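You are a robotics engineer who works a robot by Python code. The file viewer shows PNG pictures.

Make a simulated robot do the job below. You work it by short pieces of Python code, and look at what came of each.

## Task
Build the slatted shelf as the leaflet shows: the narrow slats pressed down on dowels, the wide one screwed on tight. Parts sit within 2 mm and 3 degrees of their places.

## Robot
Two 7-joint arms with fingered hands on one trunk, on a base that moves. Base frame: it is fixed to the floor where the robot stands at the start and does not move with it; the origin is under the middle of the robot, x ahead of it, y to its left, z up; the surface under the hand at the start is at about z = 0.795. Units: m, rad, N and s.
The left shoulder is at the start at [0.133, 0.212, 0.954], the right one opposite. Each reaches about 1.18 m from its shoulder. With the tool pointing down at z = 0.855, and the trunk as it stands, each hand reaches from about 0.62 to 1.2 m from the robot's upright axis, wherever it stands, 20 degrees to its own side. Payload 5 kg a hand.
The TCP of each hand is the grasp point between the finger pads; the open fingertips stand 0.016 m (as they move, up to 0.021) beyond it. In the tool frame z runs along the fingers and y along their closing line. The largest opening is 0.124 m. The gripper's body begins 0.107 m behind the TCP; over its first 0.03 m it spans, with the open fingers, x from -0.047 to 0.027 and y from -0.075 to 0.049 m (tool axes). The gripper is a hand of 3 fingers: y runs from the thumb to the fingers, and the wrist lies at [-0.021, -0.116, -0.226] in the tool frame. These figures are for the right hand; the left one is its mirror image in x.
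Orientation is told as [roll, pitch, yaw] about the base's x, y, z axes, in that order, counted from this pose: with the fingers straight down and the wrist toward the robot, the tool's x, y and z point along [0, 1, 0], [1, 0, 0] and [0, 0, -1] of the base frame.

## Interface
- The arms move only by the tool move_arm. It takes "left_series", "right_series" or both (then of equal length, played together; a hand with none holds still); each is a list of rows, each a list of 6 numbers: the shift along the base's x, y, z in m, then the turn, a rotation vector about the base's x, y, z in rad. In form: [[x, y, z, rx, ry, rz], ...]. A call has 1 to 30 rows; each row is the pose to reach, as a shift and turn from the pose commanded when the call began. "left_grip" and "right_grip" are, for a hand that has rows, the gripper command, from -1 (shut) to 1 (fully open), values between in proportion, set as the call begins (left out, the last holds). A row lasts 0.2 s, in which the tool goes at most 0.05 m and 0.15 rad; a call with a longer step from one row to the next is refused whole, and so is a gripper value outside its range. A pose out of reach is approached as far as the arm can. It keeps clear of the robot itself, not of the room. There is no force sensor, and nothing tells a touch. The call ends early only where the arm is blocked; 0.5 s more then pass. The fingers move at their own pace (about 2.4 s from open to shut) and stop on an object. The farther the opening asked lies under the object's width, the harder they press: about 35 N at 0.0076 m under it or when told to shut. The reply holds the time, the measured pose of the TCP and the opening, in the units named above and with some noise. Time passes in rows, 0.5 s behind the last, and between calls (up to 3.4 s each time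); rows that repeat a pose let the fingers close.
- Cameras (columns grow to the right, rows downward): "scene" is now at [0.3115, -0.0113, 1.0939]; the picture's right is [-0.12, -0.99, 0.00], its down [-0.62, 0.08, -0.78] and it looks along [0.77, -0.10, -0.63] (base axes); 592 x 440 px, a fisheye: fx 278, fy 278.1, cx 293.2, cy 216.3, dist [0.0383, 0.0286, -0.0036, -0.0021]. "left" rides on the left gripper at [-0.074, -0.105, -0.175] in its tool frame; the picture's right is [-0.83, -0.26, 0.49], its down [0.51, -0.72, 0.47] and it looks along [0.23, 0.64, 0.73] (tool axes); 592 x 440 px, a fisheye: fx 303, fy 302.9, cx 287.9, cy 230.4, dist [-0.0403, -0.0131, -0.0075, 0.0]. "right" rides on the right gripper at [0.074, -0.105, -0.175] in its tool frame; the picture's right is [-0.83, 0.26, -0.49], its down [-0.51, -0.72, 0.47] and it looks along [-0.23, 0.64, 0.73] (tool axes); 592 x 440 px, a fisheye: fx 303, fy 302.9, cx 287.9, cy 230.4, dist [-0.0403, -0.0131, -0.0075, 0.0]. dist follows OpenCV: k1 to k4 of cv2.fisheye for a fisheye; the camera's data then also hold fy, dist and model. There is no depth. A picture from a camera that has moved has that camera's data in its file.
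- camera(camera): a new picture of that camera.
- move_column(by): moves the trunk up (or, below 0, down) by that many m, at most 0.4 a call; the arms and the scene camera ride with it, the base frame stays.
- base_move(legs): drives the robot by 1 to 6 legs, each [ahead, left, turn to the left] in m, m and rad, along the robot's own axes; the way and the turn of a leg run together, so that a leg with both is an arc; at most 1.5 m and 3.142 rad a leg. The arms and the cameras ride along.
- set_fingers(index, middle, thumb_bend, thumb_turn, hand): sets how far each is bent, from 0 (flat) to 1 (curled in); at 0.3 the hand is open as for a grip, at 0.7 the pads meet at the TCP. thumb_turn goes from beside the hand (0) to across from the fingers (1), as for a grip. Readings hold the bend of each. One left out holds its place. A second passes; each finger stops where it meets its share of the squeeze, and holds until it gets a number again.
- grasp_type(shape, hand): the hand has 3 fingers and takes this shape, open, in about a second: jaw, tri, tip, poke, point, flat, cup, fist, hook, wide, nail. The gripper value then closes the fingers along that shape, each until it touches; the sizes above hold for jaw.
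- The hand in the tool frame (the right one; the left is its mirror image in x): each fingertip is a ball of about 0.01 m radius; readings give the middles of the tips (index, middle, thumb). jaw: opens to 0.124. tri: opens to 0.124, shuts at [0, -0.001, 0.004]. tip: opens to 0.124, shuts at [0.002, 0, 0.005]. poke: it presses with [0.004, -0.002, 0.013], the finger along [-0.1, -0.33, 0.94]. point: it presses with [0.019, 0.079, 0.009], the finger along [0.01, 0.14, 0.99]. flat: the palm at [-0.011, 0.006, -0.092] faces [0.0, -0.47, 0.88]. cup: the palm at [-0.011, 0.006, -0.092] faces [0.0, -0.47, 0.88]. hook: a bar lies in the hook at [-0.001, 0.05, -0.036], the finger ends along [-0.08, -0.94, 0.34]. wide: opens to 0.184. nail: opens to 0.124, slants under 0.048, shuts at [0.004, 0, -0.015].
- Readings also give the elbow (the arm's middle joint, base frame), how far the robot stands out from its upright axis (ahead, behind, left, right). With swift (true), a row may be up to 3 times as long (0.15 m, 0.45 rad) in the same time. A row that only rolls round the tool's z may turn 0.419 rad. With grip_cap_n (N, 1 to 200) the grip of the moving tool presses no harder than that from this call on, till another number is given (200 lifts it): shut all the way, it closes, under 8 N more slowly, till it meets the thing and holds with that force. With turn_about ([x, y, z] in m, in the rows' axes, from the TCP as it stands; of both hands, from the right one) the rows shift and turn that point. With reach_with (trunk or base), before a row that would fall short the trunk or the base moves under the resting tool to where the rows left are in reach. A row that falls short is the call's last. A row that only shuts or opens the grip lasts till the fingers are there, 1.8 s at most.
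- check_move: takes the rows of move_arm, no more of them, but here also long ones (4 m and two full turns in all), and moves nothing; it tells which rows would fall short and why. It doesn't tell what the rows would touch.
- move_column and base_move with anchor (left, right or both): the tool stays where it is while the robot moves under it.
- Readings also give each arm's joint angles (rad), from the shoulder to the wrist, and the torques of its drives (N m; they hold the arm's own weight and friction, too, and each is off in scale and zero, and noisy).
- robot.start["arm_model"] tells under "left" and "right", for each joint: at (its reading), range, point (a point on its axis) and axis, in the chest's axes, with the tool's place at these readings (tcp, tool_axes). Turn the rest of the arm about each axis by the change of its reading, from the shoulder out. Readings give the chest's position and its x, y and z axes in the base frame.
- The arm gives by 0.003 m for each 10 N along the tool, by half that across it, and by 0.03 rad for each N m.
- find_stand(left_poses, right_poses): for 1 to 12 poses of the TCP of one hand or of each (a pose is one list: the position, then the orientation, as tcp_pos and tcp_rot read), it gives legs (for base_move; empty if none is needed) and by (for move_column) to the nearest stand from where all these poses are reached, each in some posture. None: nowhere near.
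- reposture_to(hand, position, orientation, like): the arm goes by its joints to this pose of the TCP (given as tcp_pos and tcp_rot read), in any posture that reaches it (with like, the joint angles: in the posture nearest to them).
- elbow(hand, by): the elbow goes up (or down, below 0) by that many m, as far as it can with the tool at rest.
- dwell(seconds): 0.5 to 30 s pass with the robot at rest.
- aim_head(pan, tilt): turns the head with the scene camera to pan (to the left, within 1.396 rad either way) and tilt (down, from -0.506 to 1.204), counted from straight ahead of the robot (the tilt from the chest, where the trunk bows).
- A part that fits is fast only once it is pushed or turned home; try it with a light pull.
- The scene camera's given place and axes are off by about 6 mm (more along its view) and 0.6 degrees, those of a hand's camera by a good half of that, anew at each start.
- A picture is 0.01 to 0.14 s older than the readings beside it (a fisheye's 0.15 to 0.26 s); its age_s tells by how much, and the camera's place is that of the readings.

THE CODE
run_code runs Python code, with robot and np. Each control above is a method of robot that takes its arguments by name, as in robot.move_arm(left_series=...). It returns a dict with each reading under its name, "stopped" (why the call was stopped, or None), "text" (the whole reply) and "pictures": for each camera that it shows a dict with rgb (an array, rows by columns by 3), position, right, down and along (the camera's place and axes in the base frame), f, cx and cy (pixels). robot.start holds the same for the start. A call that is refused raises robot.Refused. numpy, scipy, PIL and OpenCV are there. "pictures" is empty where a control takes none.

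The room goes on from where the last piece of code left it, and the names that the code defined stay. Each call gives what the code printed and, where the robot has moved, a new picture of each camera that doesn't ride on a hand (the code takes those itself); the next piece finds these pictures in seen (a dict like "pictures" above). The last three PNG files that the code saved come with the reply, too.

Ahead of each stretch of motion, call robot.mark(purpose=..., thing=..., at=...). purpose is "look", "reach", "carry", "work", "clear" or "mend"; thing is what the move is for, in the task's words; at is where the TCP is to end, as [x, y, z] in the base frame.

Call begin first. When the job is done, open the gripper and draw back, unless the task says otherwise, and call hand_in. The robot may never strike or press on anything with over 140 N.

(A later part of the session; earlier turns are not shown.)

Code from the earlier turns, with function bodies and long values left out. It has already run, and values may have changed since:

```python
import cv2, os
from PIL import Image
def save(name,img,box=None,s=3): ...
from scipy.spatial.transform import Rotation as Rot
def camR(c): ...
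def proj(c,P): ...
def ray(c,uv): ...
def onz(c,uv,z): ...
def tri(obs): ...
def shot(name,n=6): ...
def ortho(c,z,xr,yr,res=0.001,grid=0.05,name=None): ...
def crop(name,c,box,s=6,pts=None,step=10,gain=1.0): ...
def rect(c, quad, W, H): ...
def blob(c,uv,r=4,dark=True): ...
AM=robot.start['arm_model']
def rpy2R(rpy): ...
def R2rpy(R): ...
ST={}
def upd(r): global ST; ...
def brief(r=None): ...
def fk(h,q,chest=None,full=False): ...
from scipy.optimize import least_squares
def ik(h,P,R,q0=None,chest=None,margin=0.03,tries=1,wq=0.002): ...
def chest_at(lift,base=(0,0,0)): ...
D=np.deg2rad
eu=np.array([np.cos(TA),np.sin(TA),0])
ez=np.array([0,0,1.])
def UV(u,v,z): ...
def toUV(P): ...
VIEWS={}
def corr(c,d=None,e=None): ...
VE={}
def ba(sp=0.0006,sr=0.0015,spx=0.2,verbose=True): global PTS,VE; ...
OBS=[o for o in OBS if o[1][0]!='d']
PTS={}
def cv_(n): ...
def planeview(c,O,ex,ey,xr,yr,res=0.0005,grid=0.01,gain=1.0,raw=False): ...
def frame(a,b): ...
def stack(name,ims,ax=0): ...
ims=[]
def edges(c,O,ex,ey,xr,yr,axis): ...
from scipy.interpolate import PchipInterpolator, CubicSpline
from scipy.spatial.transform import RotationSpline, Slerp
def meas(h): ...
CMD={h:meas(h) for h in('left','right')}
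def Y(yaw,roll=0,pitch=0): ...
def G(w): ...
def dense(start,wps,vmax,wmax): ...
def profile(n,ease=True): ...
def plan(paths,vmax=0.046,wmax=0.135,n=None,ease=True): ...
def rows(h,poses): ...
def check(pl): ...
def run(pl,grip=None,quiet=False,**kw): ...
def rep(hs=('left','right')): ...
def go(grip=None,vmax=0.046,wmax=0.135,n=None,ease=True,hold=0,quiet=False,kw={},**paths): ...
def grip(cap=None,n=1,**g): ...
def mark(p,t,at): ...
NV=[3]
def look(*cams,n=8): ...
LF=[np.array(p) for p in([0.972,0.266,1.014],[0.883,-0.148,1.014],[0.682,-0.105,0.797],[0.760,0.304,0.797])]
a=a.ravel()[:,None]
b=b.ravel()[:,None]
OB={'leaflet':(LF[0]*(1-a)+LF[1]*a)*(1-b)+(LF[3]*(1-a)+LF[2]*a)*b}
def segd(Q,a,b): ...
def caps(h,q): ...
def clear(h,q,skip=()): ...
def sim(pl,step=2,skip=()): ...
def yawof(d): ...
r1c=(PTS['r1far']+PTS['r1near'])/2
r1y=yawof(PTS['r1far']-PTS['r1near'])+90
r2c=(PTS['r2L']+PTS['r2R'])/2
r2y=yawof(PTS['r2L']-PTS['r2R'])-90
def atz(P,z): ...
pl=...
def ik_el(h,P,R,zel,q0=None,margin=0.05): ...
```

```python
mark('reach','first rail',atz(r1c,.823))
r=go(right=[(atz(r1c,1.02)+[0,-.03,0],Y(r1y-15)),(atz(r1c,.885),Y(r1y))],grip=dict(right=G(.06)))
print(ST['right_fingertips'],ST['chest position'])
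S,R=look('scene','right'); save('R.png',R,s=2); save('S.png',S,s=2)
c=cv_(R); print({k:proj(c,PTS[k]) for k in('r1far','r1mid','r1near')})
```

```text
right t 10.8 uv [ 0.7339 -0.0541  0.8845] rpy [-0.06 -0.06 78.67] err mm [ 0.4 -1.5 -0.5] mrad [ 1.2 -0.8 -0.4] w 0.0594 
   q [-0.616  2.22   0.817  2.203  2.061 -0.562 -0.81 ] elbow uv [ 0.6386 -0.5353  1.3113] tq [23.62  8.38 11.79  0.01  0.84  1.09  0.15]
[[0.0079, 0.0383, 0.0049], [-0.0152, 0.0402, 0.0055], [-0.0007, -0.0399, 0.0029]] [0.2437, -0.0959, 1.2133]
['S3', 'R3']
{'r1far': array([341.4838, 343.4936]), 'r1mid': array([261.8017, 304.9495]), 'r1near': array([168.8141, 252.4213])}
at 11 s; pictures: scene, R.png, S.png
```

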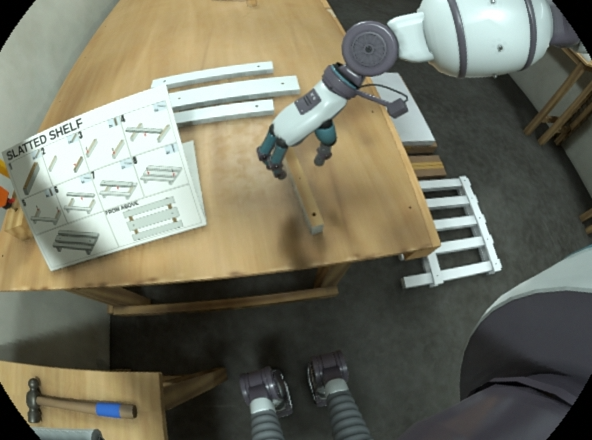

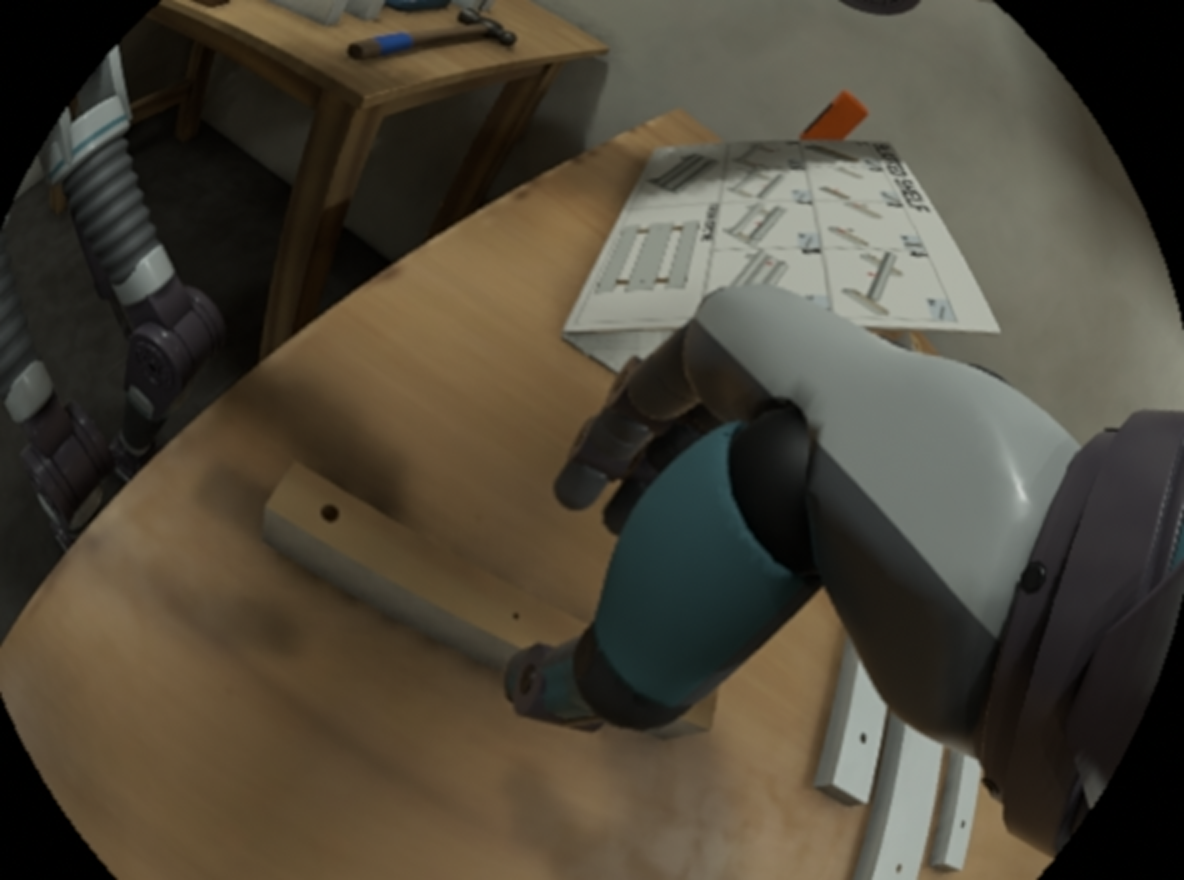

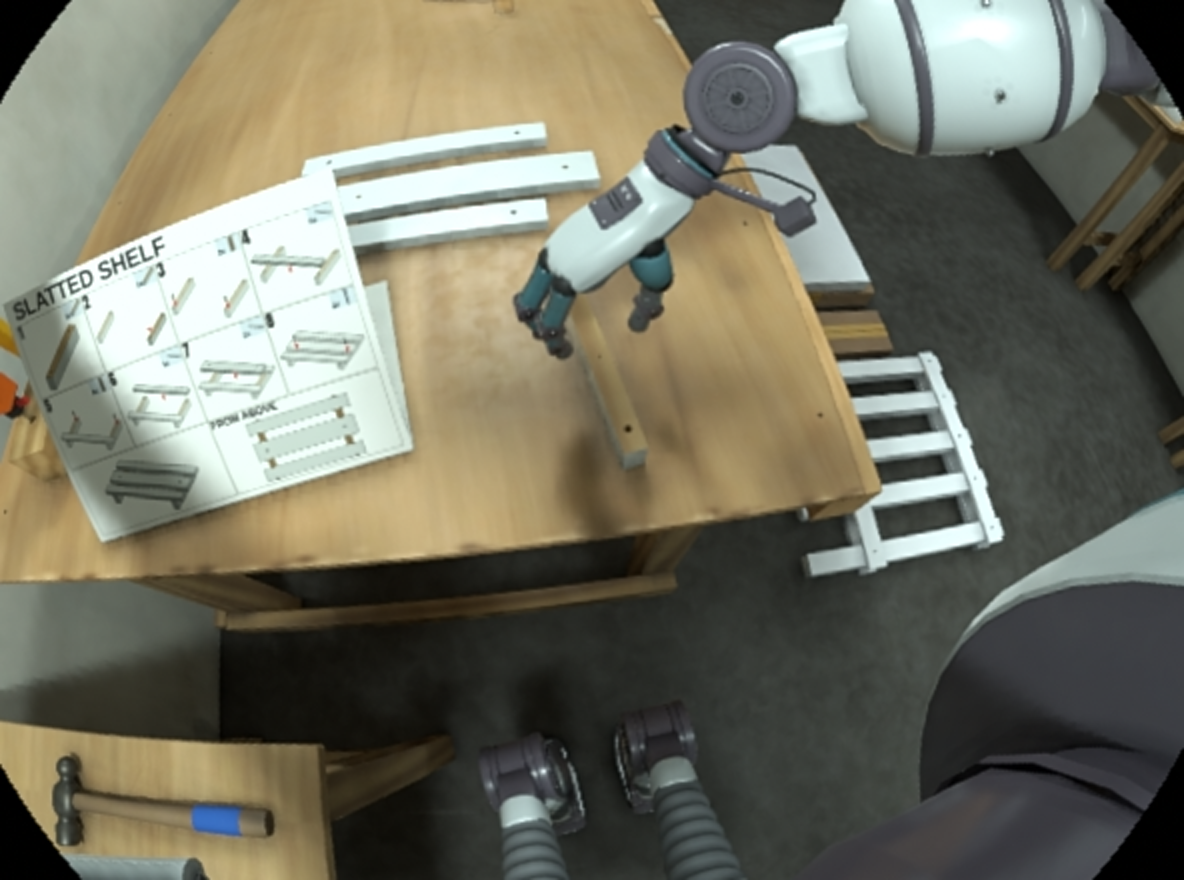

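```python
def add(c,r=3,tol=2.0,**fs):
    for f,uv in fs.items():
        rr=r
        if len(uv)==3: rr=uv[2]; uv=uv[:2]
        b=blob(c,uv,rr)
        if np.linalg.norm(b-uv)<tol:
            OBS[:]=[o for o in OBS if not(o[0]==c['name'] and o[1]==f)]; OBS.append((c['name'],f,b))
        else: print('skip',f,b,uv)
def auto(c,fs,r=3,search=5):
    cc=cv_(c); g=c['f32'].mean(2); dog=cv2.GaussianBlur(g,(0,0),3.5)-cv2.GaussianBlur(g,(0,0),1.2)
    for f in fs:
        p=proj(cc,PTS[f]); u,v=np.round(p).astype(int)
        if not(10<u<580 and 10<v<428): print(f,'out'); continue
        w=dog[v-search:v+search+1,u-search:u+search+1]; i,j=np.unravel_index(w.argmax(),w.shape)
        b=blob(c,(u-search+j,v-search+i),r); print(f,np.round(p,1),np.round(b-p,2),'dog %.1f'%w.max())
        OBS[:]=[o for o in OBS if not(o[0]==c['name'] and o[1]==f)]; OBS.append((c['name'],f,b))
add(R,r1near=(165,256.5,6),r1mid=(257.8,307.7,3),n1R=(431.5,369,4),wR=(449,434,3),n2R=(481,412,3))
OBS[:]=[o for o in OBS if not(o[0]=='R3' and o[1] in('wR',))]
c=cv_(R); print({k:proj(c,PTS[k]) for k in('n1R','wR','n2R')})
auto(S,['r1near','r1mid','n1R','wR','n2R','wL','dot0','dot1'],search=2)
ba()
for k,v in PTS.items(): print(k,v,toUV(v))
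```

```text
{'n1R': array([432.1349, 368.0126]), 'wR': array([448.8391, 433.2121]), 'n2R': array([480.601 , 411.7096])}
r1near [313.4 214.4] [ 0.1 -0.3] dog 34.5
r1mid [298.6 178.2] [ 0.49 -0.14] dog 5.7
n1R [256.2 106. ] [ 0.04 -0.4 ] dog 18.7
wR [282.2  83.4] [-0.1 -0.4] dog 23.7
n2R [258.   66.1] [-0.01 -0.18] dog -1.0
wL [178.8  98.3] [ 0.03 -0.34] dog 13.6
dot0 [409.6 207.5] [ 0.08 -0.37] dog 16.9
dot1 [372.1 111.7] [-0.01 -0.45] dog 10.8
scene [ 2.4665  2.8074  0.9914  4.7585  2.9419 -2.2495] +- [1.4 1.7 1.9 2.3 2.1 2.3]
left [-1.485  -0.9092  3.1641  1.2811  3.3627 -6.9778] +- [1.7 1.5 2.3 2.1 2.6 2.1]
right [ 4.9466  2.3331 -3.0066 -4.025  -1.418  -1.1492] +- [1.2 1.2 1.8 2.1 2.  2. ]
L0 4 rms 0.05 max 0.10 [-0.1 -0.2 -0.1  1.  -0.2 -0. ]
L1 10 rms 0.10 max 0.24 [ 0.   0.1 -0.2 -0.4  1.3  0.3]
L2 9 rms 0.07 max 0.11 [-0.   0.1  0.3 -0.5 -0.7 -0.8]
R0 12 rms 0.09 max 0.24 [-0.7 -0.3  0.3  1.3 -0.5 -1.4]
R1 12 rms 0.09 max 0.32 [ 0.1  0.5 -0.4 -0.9 -1.  -0.6]
R2 11 rms 0.08 max 0.14 [ 0.3  0.2  0.1 -0.1  0.6 -0.8]
R3 4 rms 0.08 max 0.12 [ 0.4 -0.2 -0.2 -0.6  0.8  4.3]
S0 5 rms 0.22 max 0.62 [-0.1 -0.   0.1  0.2 -0.2  0.2]
S1 6 rms 0.11 max 0.26 [ 0.1  0.2 -0.1  0.   0.9 -0.7]
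S2 10 rms 0.09 max 0.21 [ 0.1 -0.1 -0.1  0.5 -0.4 -0. ]
S3 8 rms 0.09 max 0.24 [-0.1 -0.1  0.1 -0.5 -0.2  0.4]
dot0 [ 0.495  -0.522   0.7963] [ 0.6545 -0.2986  0.7963]
dot1 [ 0.7846 -0.6379  0.7943] [ 0.9664 -0.2975  0.7943]
dot2 [ 1.0737 -0.7508  0.7957] [ 1.2768 -0.294   0.7957]
dot3 [1.1846 0.3753 0.7947] [0.9578 0.7917 0.7947]
dot4 [0.8927 0.4871 0.7991] [0.6453 0.786  0.7991]
n1L [ 1.053  -0.0641  0.8135] [1.0003 0.335  0.8135]
n1R [ 0.938  -0.3518  0.813 ] [1.0014 0.0252 0.813 ]
n2L [ 1.2272 -0.1496  0.8133] [1.1938 0.321  0.8133]
n2R [ 1.1142 -0.438   0.8137] [1.1972 0.0113 0.8137]
or [0.9434 0.3527 1.023 ] [0.7426 0.6804 1.023 ]
r1far [ 0.7498 -0.3434  0.8341] [ 0.8239 -0.0375  0.8341]
r1mid [ 0.6617 -0.3255  0.8331] [ 0.7355 -0.0539  0.8331]
r1near [ 0.5731 -0.3082  0.8336] [ 0.6468 -0.0711  0.8336]
r2L [1.1927 0.1833 0.8362] [1.0372 0.6167 0.8362]
r2R [1.1797 0.004  0.8356] [1.0923 0.4457 0.8356]
wL [ 1.1025 -0.1708  0.8134] [1.0862 0.2547 0.8134]
wR [ 0.9923 -0.4607  0.8131] [ 1.0926 -0.0554  0.8131]
at 11 s; pictures: none, as the robot has not moved
```

```python
r1c=(PTS['r1far']+PTS['r1near'])/2; r1y=yawof(PTS['r1far']-PTS['r1near'])+90
r=go(right=[(atz(r1c,.822),Y(r1y))],vmax=.03)
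r=grip(right=-1); print(ST['right_fingertips'],ST['right_bend'])
S,R=look('scene','right'); save('R.png',R,s=2)
c=cv_(R); print({k:proj(c,PTS[k]) for k in('r1far','r1mid','r1near')})
```

```text
right t 12.0 uv [ 0.7356 -0.0575  0.8189] rpy [-0.06  0.   78.67] err mm [ 0.3 -3.2 -3.1] mrad [ 0.2 -1.  -1. ] w 0.0594 
   q [-0.724  2.25   0.782  2.155  2.002 -0.478 -0.845] elbow uv [ 0.6572 -0.5232  1.2811] tq [24.7   5.36 11.04  2.01  0.67  1.14  0.09]
right t 14.1 uv [ 0.7358 -0.0578  0.8188] rpy [-0.06  0.   78.67] err mm [ 0.5 -3.5 -3.2] mrad [ 0.2 -1.  -1. ] w 0.021 
   q [-0.724  2.25   0.782  2.155  2.    -0.478 -0.845] elbow uv [ 0.6572 -0.5232  1.2811] tq [23.2   6.72 11.42  1.27  0.81  1.23  0.19]
[[0.0081, 0.018, 0.0051], [-0.0162, 0.0189, 0.0046], [-0.0001, -0.0207, 0.003]] [0.65, 0.65, 0.62, 1.0]
['S4', 'R4']
{'r1far': array([384.6475, 324.8539]), 'r1mid': array([293.6553, 276.0323]), 'r1near': array([178.8543, 208.2367])}
at 14 s; pictures: scene, R.png
```

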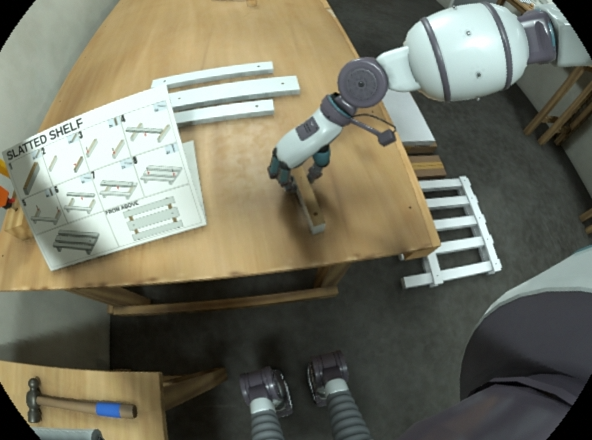

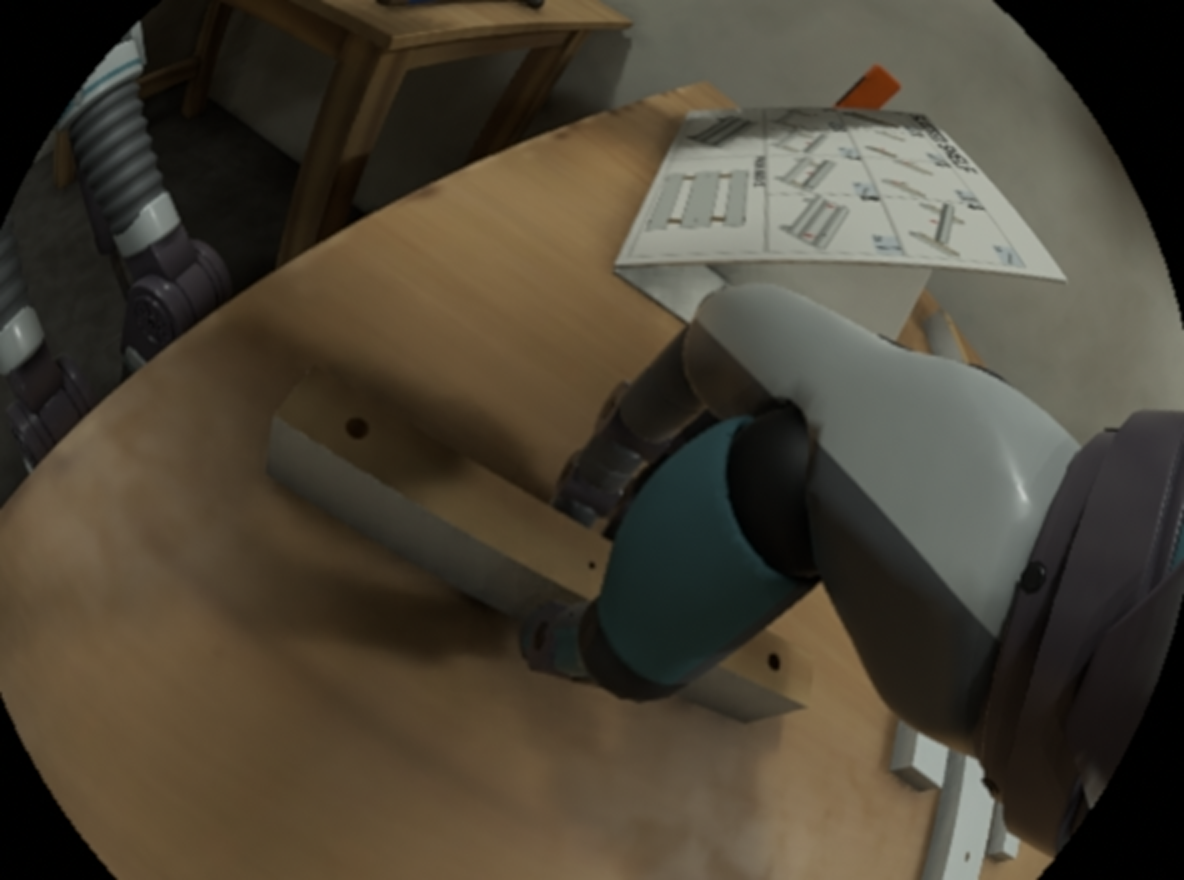

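```python
ZR=0.8345
c=cv_(R); bs=[blob(R,(178.5,214),7),blob(R,(296,282.5),3),blob(R,(387,331),6)]
Q=np.array([onz(c,b,ZR) for b in bs]); print(bs,toUV(Q),np.linalg.norm(Q[0]-Q[2]))
P,Rm=meas('right'); inh=(Q-P)@Rm; print(inh)
def place_pose(inh_c,inh_d,target,dirw,Rnom):
    # yaw the nominal tool so that in-hand direction matches dirw
    d=Rnom@inh_d; a=np.arctan2(np.cross(d,dirw)[2],d[:2]@dirw[:2]); Rt=Rot.from_euler('z',a).as_matrix()@Rnom
    return target-Rt@inh_c,Rt
UC,VL,VR=0.84,0.06,-0.25
Pt,Rt=place_pose((inh[0]+inh[2])/2,inh[2]-inh[0],UV(UC,VL,ZR),eu,Y(68)); print(toUV(Pt),np.rad2deg(R2rpy(Rt)))
mark('carry','first rail',Pt)
P0=CMD['right'][0]
r=go(right=[(P0+[0,0,.025]+0.1*(atz(Pt,0)-atz(P0,0)),CMD['right'][1]),(Pt+[0,0,.025]-0.1*(atz(Pt,0)-atz(P0,0)),Rt),(Pt+[0,0,.008],Rt)],vmax=.03)
S,R=look('scene','right'); save('R.png',R,s=2)
c=cv_(R); bs2=[blob(R,b,r_) for b,r_ in zip(bs,(7,3,6))]; print(np.array(bs2)-bs)
P,Rm=meas('right'); print(toUV(inh@Rm.T+P))
```

```text
[array([178.2059, 213.6803]), array([295.4943, 282.1793]), array([386.5358, 330.464 ])] [[ 0.6494 -0.0751  0.8345]
 [ 0.7384 -0.0581  0.8345]
 [ 0.8272 -0.0413  0.8345]] 0.18106263661031557
[[ 0.0881 -0.001  -0.0158]
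 [-0.0025 -0.0008 -0.0157]
 [-0.0929 -0.0007 -0.0156]]
[0.8376 0.0609 0.8188] [ 0.      0.     67.9004]
right t 16.2 uv [0.8387 0.0609 0.8265] rpy [ 0.06  0.   67.78] err mm [ 1.   0.  -0.3] mrad [ 0.   1.  -2.1] w 0.0174 
   q [-0.803  2.525  0.895  1.894  2.004 -0.405 -0.564] elbow uv [ 0.7282 -0.4109  1.2838] tq [31.03  1.23 12.62 -1.16  0.42  1.83  0.1 ]
['S5', 'R5']
[[ 2.5604 -2.9266]
 [ 0.8326 -0.8514]
 [ 1.7121  2.4012]]
[[0.7505 0.0602 0.8424]
 [0.8412 0.0601 0.8422]
 [0.9316 0.0598 0.842 ]]
at 16 s; pictures: scene, R.png
```

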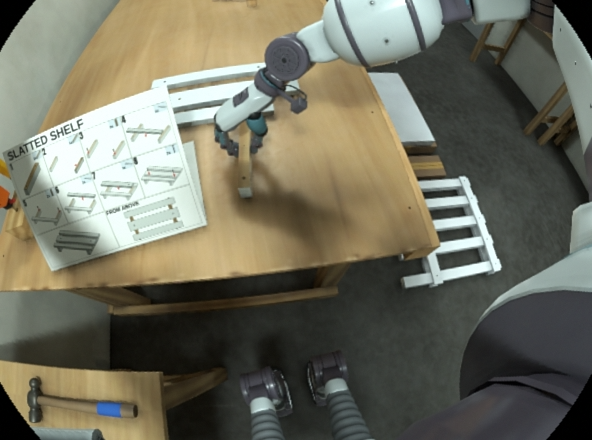

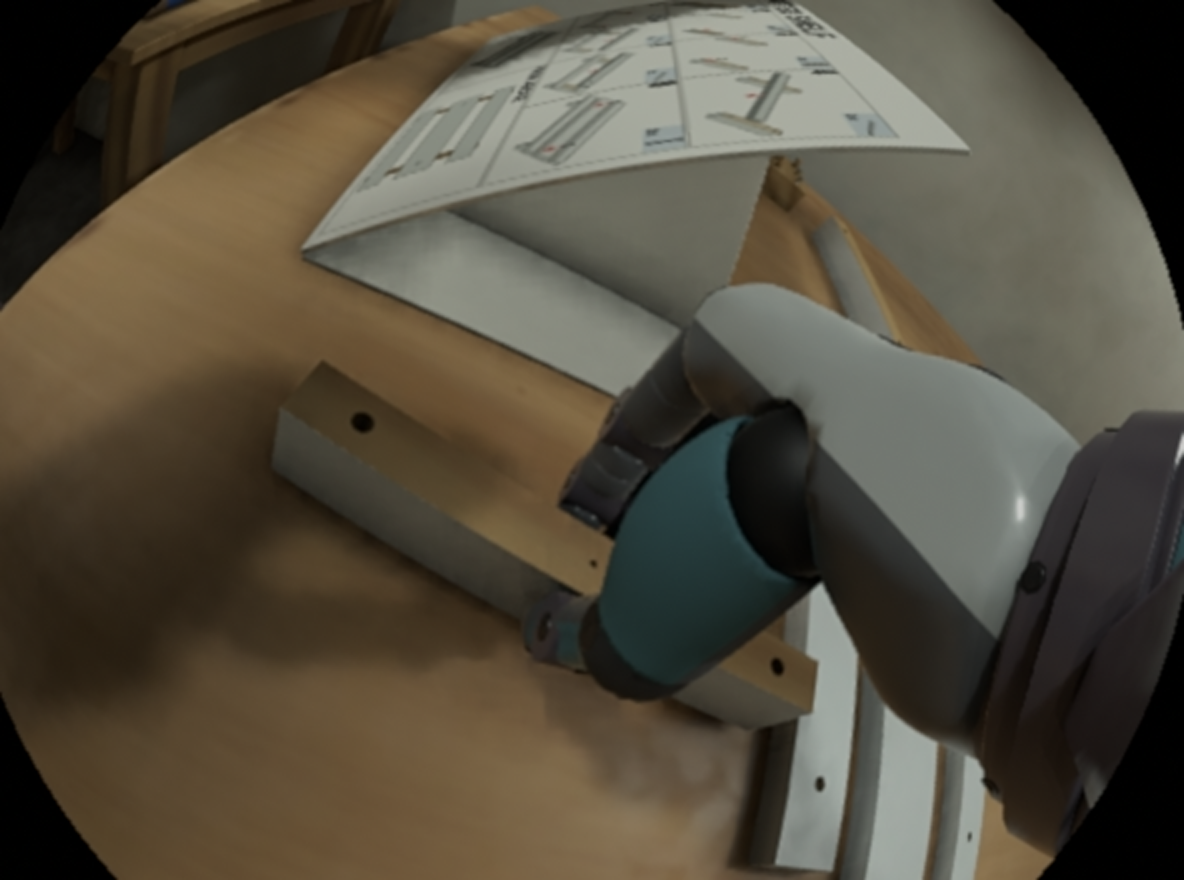

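```python
print(ST['right_fingertips'],ST['right_bend'])
r=go(right=[(Pt+[0,0,.0005],Rt)],vmax=.005)
mark('clear','first rail',Pt+[0,0,.07])
r=grip(right=G(.06))
S,R=look('scene','right')
c=cv_(R); bs=[blob(R,b,r_) for b,r_ in zip(bs2,(7,3,6))]
Q=np.array([onz(c,b,ZR) for b in bs]); print(bs,toUV(Q),np.linalg.norm(Q[0]-Q[2]))
save('R.png',R,s=2)
```

```text
[[0.0054, 0.0184, 0.005], [-0.0156, 0.0169, 0.0053], [-0.0001, -0.0207, 0.003]] [0.65, 0.65, 0.62, 1.0]
right t 17.1 uv [0.8394 0.0599 0.8197] rpy [ 0.   -0.06 67.78] err mm [ 1.8 -1.   0.4] mrad [ 1.  -0.  -2.1] w 0.0173 
   q [-0.81   2.529  0.89   1.892  1.998 -0.396 -0.564] elbow uv [ 0.7325 -0.4108  1.281 ] tq [29.6   2.51 11.25 -1.84  0.27  1.51  0.17]
right t 18.9 uv [0.8377 0.0596 0.8187] rpy [ 0.06  0.   67.78] err mm [ 0.  -1.2 -0.6] mrad [ 0.   1.  -2.1] w 0.0594 
   q [-0.812  2.529  0.89   1.89   1.998 -0.398 -0.564] elbow uv [ 0.7328 -0.4064  1.28  ] tq [30.7   1.63 12.32 -2.28  0.54  1.39  0.23]
['S6', 'R6']
[array([176.3495, 216.7052]), array([297.179, 281.577]), array([389.4316, 326.4558])] [[0.7503 0.0552 0.8345]
 [0.8408 0.0585 0.8345]
 [0.9315 0.0617 0.8345]] 0.181325006947265
at 19 s; pictures: scene, R.png
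```

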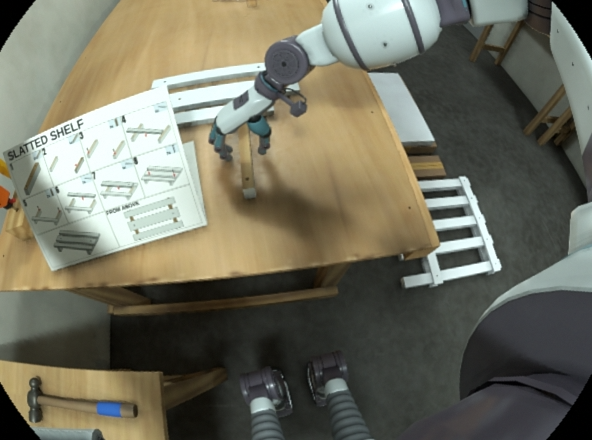

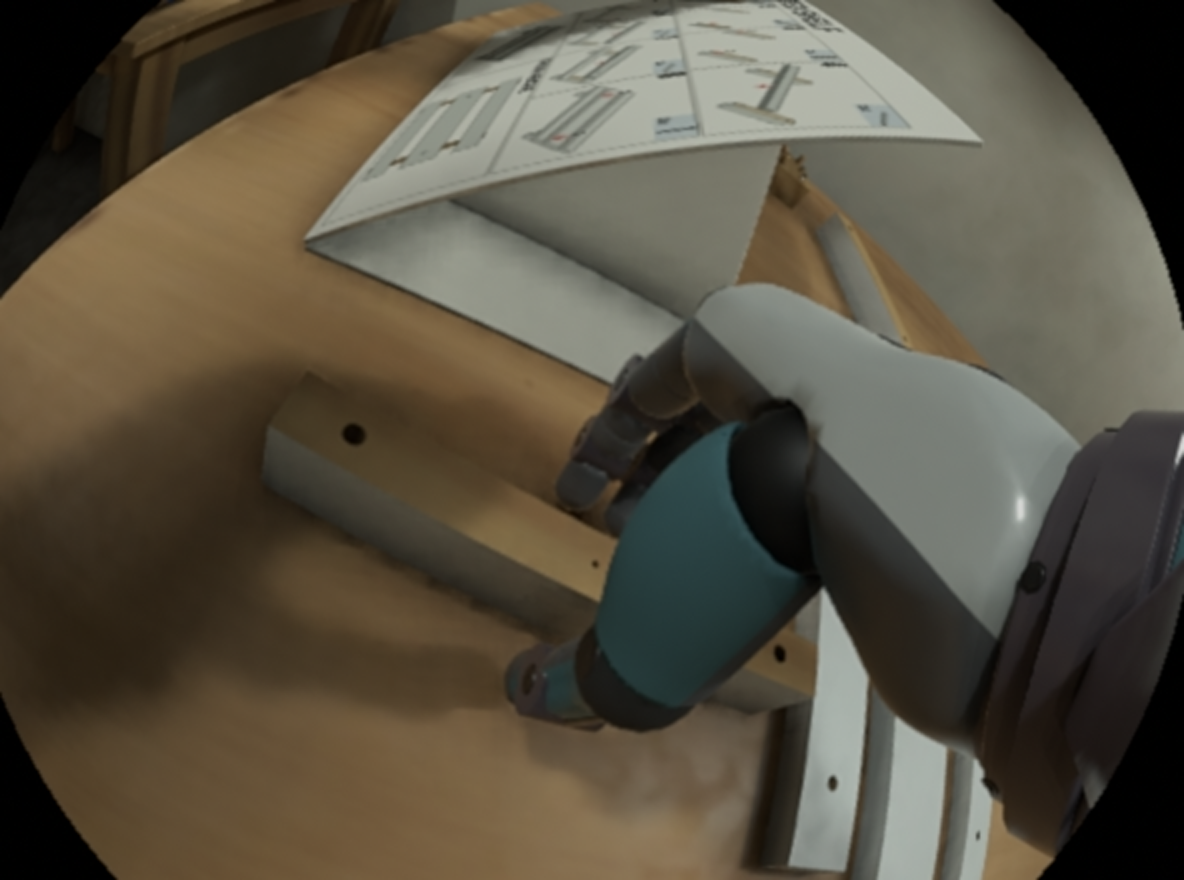

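```python
add(R,aN=tuple(bs[0])+(7,),aM=tuple(bs[1])+(3,),aF=tuple(bs[2])+(6,))
auto(R,['n1R','wR'],r=4,search=3)
P0=CMD['right'][0]; obsR=(UV(.99,-.44,.88),Y(75))
pl=plan(dict(right=[(P0+[0,0,.055],CMD['right'][1]),(UV(.90,-.12,.92),Y(70)),obsR])); sim(pl); 
mark('clear','first rail',obsR[0])
r=run(pl)
S,R=look('scene','right'); save('R.png',R,s=2); save('S.png',S,s=2)
r2c=(PTS['r2L']+PTS['r2R'])/2; r2y=yawof(PTS['r2L']-PTS['r2R'])-90
qh,e=ik_el('left',atz(r2c,.92),Y(r2y),1.32,[2.4,.73,-2.4,1.32,1.36,-.48,1.06]); print(qh,e)
q0=np.array(ST['left_joint angles'])
for t in np.linspace(0,1,9):
    q=q0+(qh-q0)*t; print(toUV(fk('left',q)[0]),clear('left',q))
q=qh
for z in(.89,.86,.825):
    q,e=ik('left',atz(r2c,z),Y(r2y),q,margin=0,wq=.001); print(q,e,clear('left',q))
```

```text
n1R [415.3 388.7] [0.5  2.41] dog 70.1
wR out
right ['57 fing/le', '137 fing/le', '224 fing/le', '311 fing/le', '399 fing/le', '486 fing/le', '560 fing/le', '575 fing/le'] 
  q [-0.9099  2.0471  1.097   1.1724  2.4421 -1.321  -1.7239] elbow [ 0.5997 -0.5828  1.2252]
right t 22.4 uv [ 0.9912 -0.4389  0.8793] rpy [ 0.   -0.17 75.  ] err mm [ 1.2  1.1 -0.7] mrad [3.  0.4 0. ] w 0.0596 
   q [-0.925  2.049  1.121  1.168  2.435 -1.325 -1.719] elbow uv [ 0.602  -0.5813  1.2189] tq [27.68  4.24 11.36 -3.43  1.5  -0.28  0.2 ]
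['S7', 'R7']
[ 2.4973  0.7953 -2.4088  1.365   1.442  -0.6333  0.911 ] 4.582086847165468e-12
[0.9683 0.3799 1.3225] (np.float64(0.15832878000470607), 'upper', 'orange')
[1.01   0.3387 1.2955] (np.float64(0.17293711911616372), 'upper', 'orange')
[1.0445 0.3113 1.2531] (np.float64(0.1875192652652955), 'upper', 'orange')
[1.0712 0.3015 1.1992] (np.float64(0.20185716807056603), 'upper', 'orange')
[1.0895 0.3113 1.1387] (np.float64(0.20462895100783754), 'thumb', 'leaflet')
[1.0988 0.3409 1.0765] (np.float64(0.19100026903560297), 'thumb', 'leaflet')
[1.0982 0.3892 1.017 ] (np.float64(0.1893473742932676), 'thumb', 'leaflet')
[1.0871 0.4536 0.9639] (np.float64(0.15448973994504095), 'fore', 'leaflet')
[1.0647 0.5312 0.92  ] (np.float64(0.11755817860041248), 'fore', 'leaflet')
[ 2.4564  0.7859 -2.417   1.3538  1.4068 -0.5972  0.9491] 6.662635380736619e-07 (np.float64(0.09333867791680092), 'fore', 'leaflet')
[ 2.4133  0.7748 -2.4232  1.338   1.371  -0.5622  0.9878] 7.043564740511233e-07 (np.float64(0.0698773635852114), 'fore', 'leaflet')
[ 2.3602  0.7597 -2.4276  1.3135  1.3287 -0.5229  1.0333] 8.72688552836974e-07 (np.float64(0.04356172838731862), 'fore', 'leaflet')
at 22 s; pictures: scene, R.png, S.png
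```

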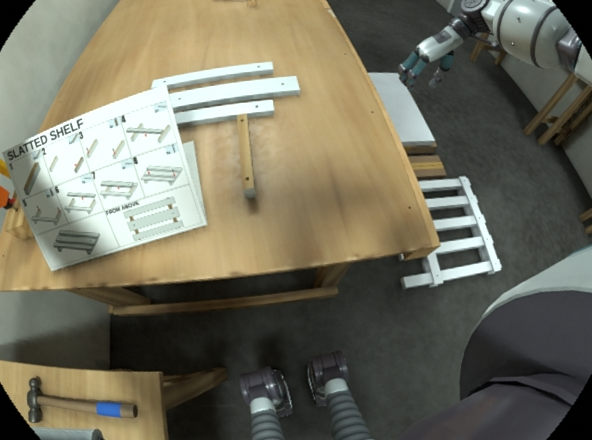

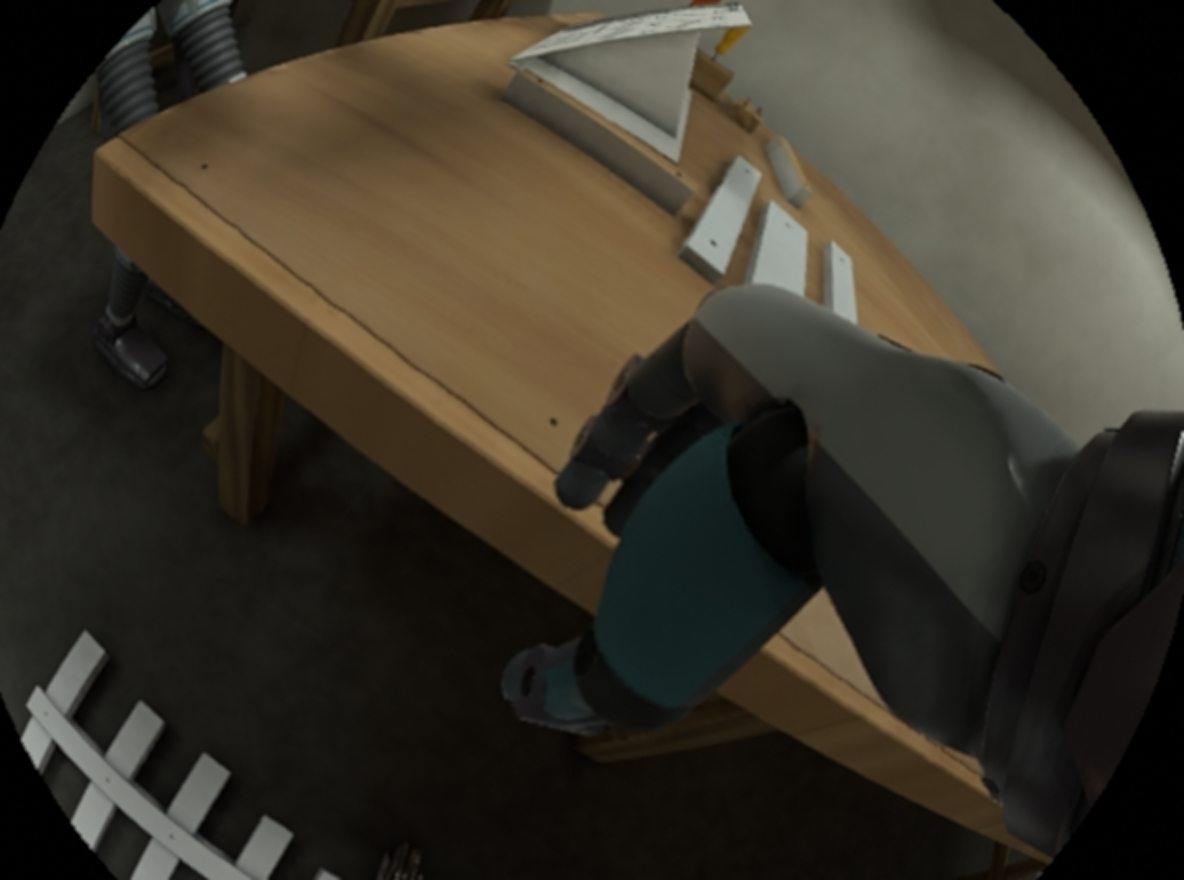

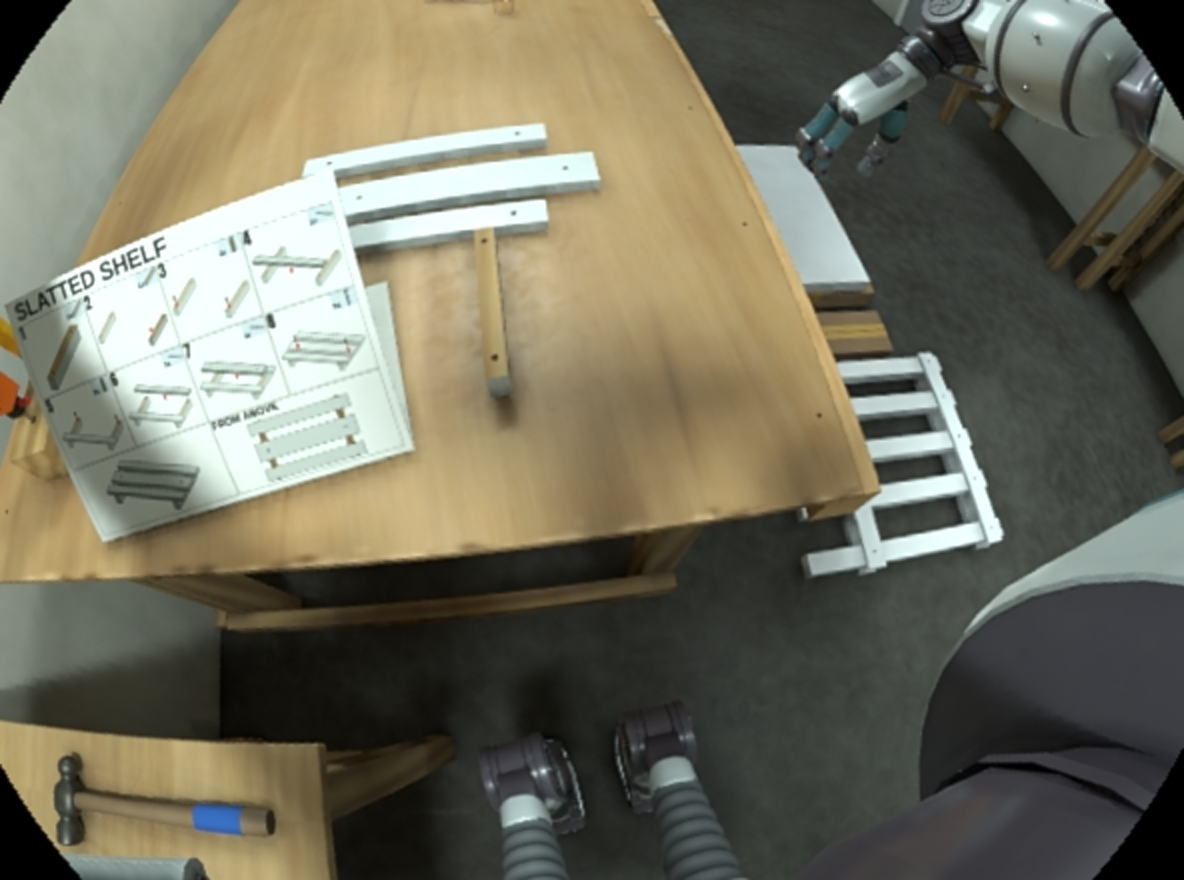

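```python
mark('reach','second rail',atz(r2c,.823))
r=upd(robot.reposture_to(hand='left',position=[float(x) for x in atz(r2c,.92)],orientation=[0,0,float(D(r2y))],like=[float(x) for x in qh]))
print(r['stopped']); CMD['left']=(atz(r2c,.92),Y(r2y)); rep(['left'])
S,L=look('scene','left'); save('L.png',L,s=2); save('S.png',S,s=2)
c=cv_(L); print({k:proj(c,PTS[k]) for k in('r2L','r2R','n2L','wL','n1L','n2R')})
```

```text
None
left t 26.6 uv [1.0658 0.5312 0.9205] rpy [ 0.17  0.   -4.24] err mm [1.1 0.  0.5] mrad [ 2.9  0.9 -2.1] w 0.1237 
   q [ 2.457  0.831 -2.306  1.367  1.391 -0.695  0.892] elbow uv [0.5392 0.587  1.2999] tq [ 59.28 -12.19  24.07  -7.68  -0.37   0.95   0.29]
['S8', 'L8']
{'r2L': array([253.8914, 356.7455]), 'r2R': array([416.2218, 275.4645]), 'n2L': array([497.2783, 170.7976]), 'wL': array([575.1528, 236.7055]), 'n1L': array([538.7644, 343.3945]), 'n2R': array([612.9792, 133.7122])}
at 27 s; pictures: scene, L.png, S.png
```

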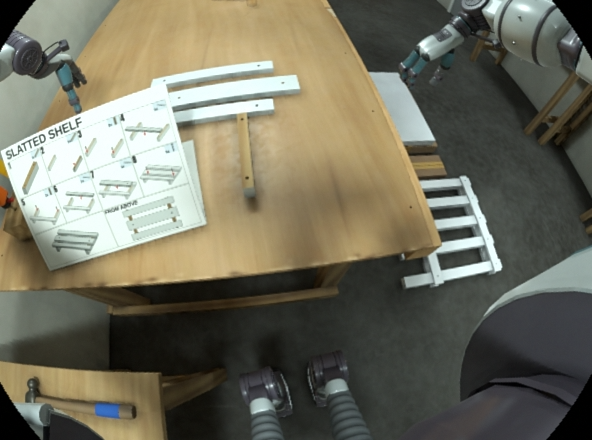

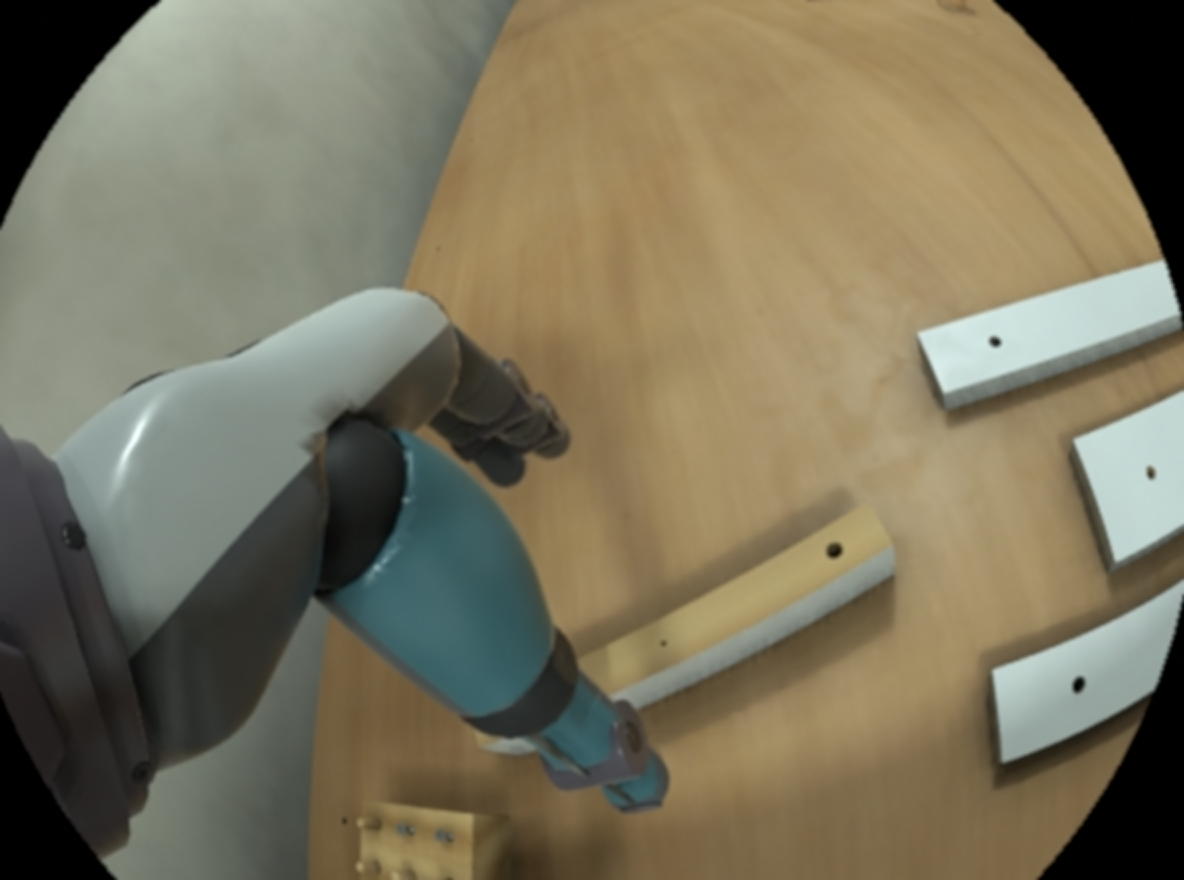

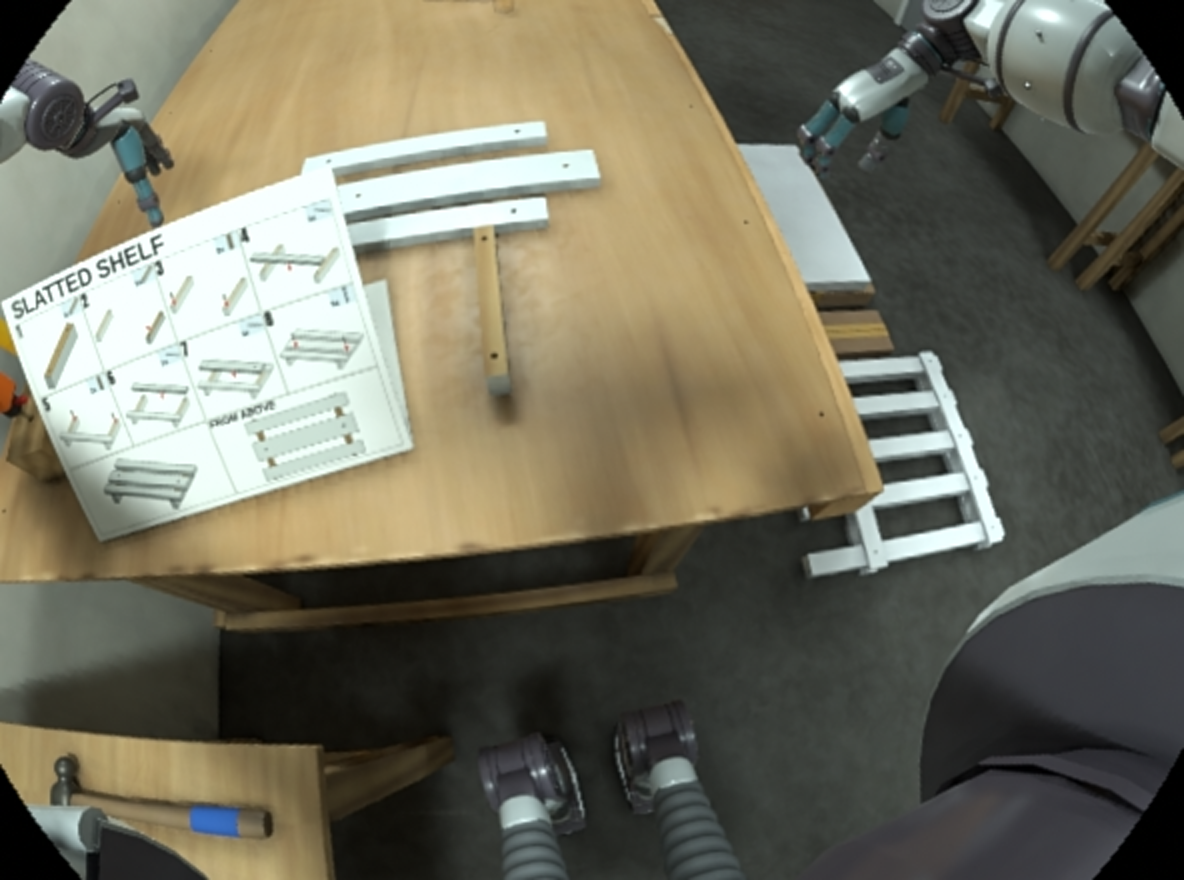

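```python
add(L,r2R=(417,275,5),r2M=(331.5,321.5,3),n2L=(497.3,170.7,4),wL=(575.3,236,4),n1L=(539,342,5),dot3=(172,410.3,3))
for nm in('S7','S8'):
    add(VIEWS[nm],aN=(247,178.2),aF=(242,119.7))
    auto(VIEWS[nm],['n1R','wR','wL','dot0','dot1'],search=2)
R7=VIEWS['R7']; add(R7,dot0=(102.3,83.2),dot1=(276.5,210.7),n1R=(356.3,121.2),aF=(339.5,87))
ba()
for k,v in PTS.items(): print(k,v,toUV(v))
print(np.linalg.norm(PTS['aN']-PTS['aF']),np.linalg.norm(PTS['n1L']-PTS['n1R']))
crop('a.png',L,(165,390,265,440),12,gain=1.3)
```

```text
n1R [256.2 106.2] [ 0.16 -0.14] dog 22.0
wR [282.2  83.7] [ 0.01 -0.13] dog 21.4
wL [179.   98.5] [ 0.11 -0.14] dog 15.4
dot0 [409.1 207.5] [ 0.07 -0.2 ] dog 17.4
dot1 [371.9 111.9] [ 0.   -0.19] dog 11.9
n1R [256.2 105.2] [ 0.25 -0.2 ] dog 23.8
wR [282.3  82.6] [ 0.18 -0.24] dog 22.2
wL [178.5  97.5] [ 0.07 -0.15] dog 17.3
dot0 [410.1 207. ] [ 0.2  -0.26] dog 17.8
dot1 [372.4 110.9] [-0.04 -0.25] dog 10.3
scene [ 2.0185  2.2068  0.9772  4.4268  3.2107 -2.4327] +- [1.2 1.5 1.7 2.  1.6 1.6]
left [-2.6285 -0.9232  4.4223  2.1015  4.4122 -7.9708] +- [1.4 1.3 1.8 1.7 1.9 1.7]
right [ 5.188   1.9284 -2.2339 -3.0329 -1.091  -1.6928] +- [1.1 1.1 1.6 1.5 1.5 1.6]
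L0 4 rms 0.05 max 0.10 [ 0.  -0.2 -0.   0.8 -0.1  0.3]
L1 10 rms 0.09 max 0.23 [ 0.1  0.1 -0.1 -0.3  1.   0.7]
L2 9 rms 0.10 max 0.21 [-0.1 -0.1  0.1 -0.4 -1.2 -0.7]
L8 5 rms 0.10 max 0.18 [-0.2  0.2  0.1  0.1  0.7 -0.9]
R0 12 rms 0.09 max 0.24 [-0.6 -0.3  0.4  0.7 -0.1 -1.3]
R1 12 rms 0.11 max 0.47 [ 0.2  0.5 -0.5 -1.3 -0.7 -0.2]
R2 11 rms 0.09 max 0.20 [ 0.5  0.1 -0.  -0.2  0.9 -0.3]
R3 4 rms 0.09 max 0.17 [ 0.6  0.9 -0.3 -3.   0.8  4.3]
R6 3 rms 0.04 max 0.06 [-0.1 -0.5  0.3  1.1 -0.4 -0.3]
R7 4 rms 0.09 max 0.17 [-0.3 -0.5  0.1  1.9 -0.5 -0.6]
S0 5 rms 0.23 max 0.65 [-0.1  0.1  0.2 -0.2 -0.4  0.3]
S1 6 rms 0.13 max 0.32 [ 0.1  0.2 -0.1  0.   1.  -0.8]
S2 10 rms 0.10 max 0.23 [ 0.2 -0.2 -0.1  0.8 -0.2 -0.1]
S3 8 rms 0.09 max 0.23 [-0.  -0.2  0.1 -0.2  0.1  0.3]
S7 7 rms 0.05 max 0.11 [-0.1  0.  -0.1 -0.1 -0.   0.1]
S8 7 rms 0.06 max 0.11 [-0.1  0.   0.  -0.2 -0.2  0.1]
dot0 [ 0.4961 -0.5239  0.7945] [ 0.6562 -0.2999  0.7945]
dot1 [ 0.7861 -0.6388  0.7939] [ 0.9681 -0.2978  0.7939]
dot2 [ 1.0757 -0.752   0.7949] [ 1.2791 -0.2943  0.7949]
dot3 [1.1864 0.3753 0.7948] [0.9594 0.7924 0.7948]
dot4 [0.8946 0.4885 0.7977] [0.6465 0.7881 0.7977]
n1L [ 1.0551 -0.0644  0.8125] [1.0023 0.3355 0.8125]
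n1R [ 0.9398 -0.3525  0.812 ] [1.0034 0.0252 0.812 ]
n2L [ 1.2293 -0.1498  0.8125] [1.1959 0.3216 0.8125]
n2R [ 1.1162 -0.4387  0.8131] [1.1992 0.0114 0.8131]
or [0.9451 0.3534 1.0219] [0.7439 0.6817 1.0219]
r1far [ 0.7512 -0.344   0.8333] [ 0.8254 -0.0375  0.8333]
r1mid [ 0.6629 -0.3261  0.8324] [ 0.7367 -0.054   0.8324]
r1near [ 0.5741 -0.3087  0.8329] [ 0.648  -0.0711  0.8329]
r2L [1.1947 0.1836 0.8352] [1.0389 0.6177 0.8352]
r2R [1.1812 0.0041 0.8351] [1.0936 0.4462 0.8351]
wL [ 1.1044 -0.1711  0.8127] [1.0881 0.2551 0.8127]
wR [ 0.994  -0.4614  0.8125] [ 1.0945 -0.0554  0.8125]
aF [ 0.8875 -0.2898  0.8341] [0.9315 0.0638 0.8341]
aN [ 0.7166 -0.2284  0.8345] [0.75   0.0567 0.8345]
0.18161021061414126 0.31032751694606275
at 27 s; pictures: a.png
```

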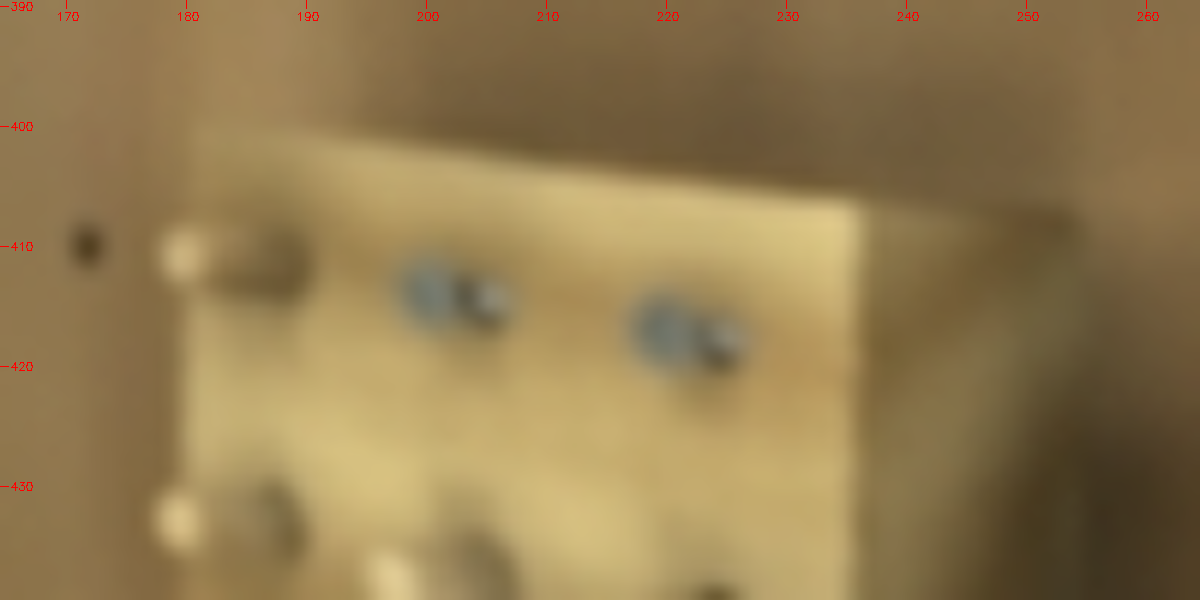

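```python
r2c=(PTS['r2L']+PTS['r2R'])/2; r2y=yawof(PTS['r2L']-PTS['r2R'])-90
r=go(left=[(atz(r2c,.822)-0.0005*eu,Y(r2y))],vmax=.02,grip=dict(left=G(.05)))
L=look('left'); La=L
r=grip(cap=14,left=-1); print(ST['left_fingertips'],ST['left_bend'])
S,L=look('scene','left'); save('L.png',L,s=2)
c=cv_(L); print({k:proj(c,PTS[k]) for k in('r2L','r2R')},proj(c,r2c))
```

```text
left t 28.5 uv [1.0659 0.5319 0.8208] rpy [-0.11  0.23 -4.13] err mm [ 0.1 -0.1 -1.2] mrad [-3.1  3.2  3.2] w 0.0496 
   q [ 2.206  0.85  -2.115  1.304  1.223 -0.667  0.935] elbow uv [0.5489 0.5919 1.2196] tq [60.8  -3.2  24.31 -5.03 -0.34  1.08  0.31]
['L9']
left t 30.2 uv [1.0657 0.5321 0.8209] rpy [-0.17  0.17 -4.13] err mm [-0.1  0.2 -1.1] mrad [-3.8  1.9  3.2] w 0.019 
   q [ 2.206  0.85  -2.115  1.304  1.222 -0.667  0.935] elbow uv [0.5474 0.5917 1.2232] tq [60.13 -3.52 23.92 -4.5  -0.51  1.11  0.33]
[[-0.0078, 0.0163, 0.0053], [0.0147, 0.0168, 0.0051], [-0.0003, -0.0254, 0.0044]] [0.66, 0.65, 0.62, 1.0]
['S10', 'L10']
{'r2L': array([181.2537, 336.0704]), 'r2R': array([396.1369, 220.7156])} [274.2046 289.3168]
at 30 s; pictures: scene, L.png
```

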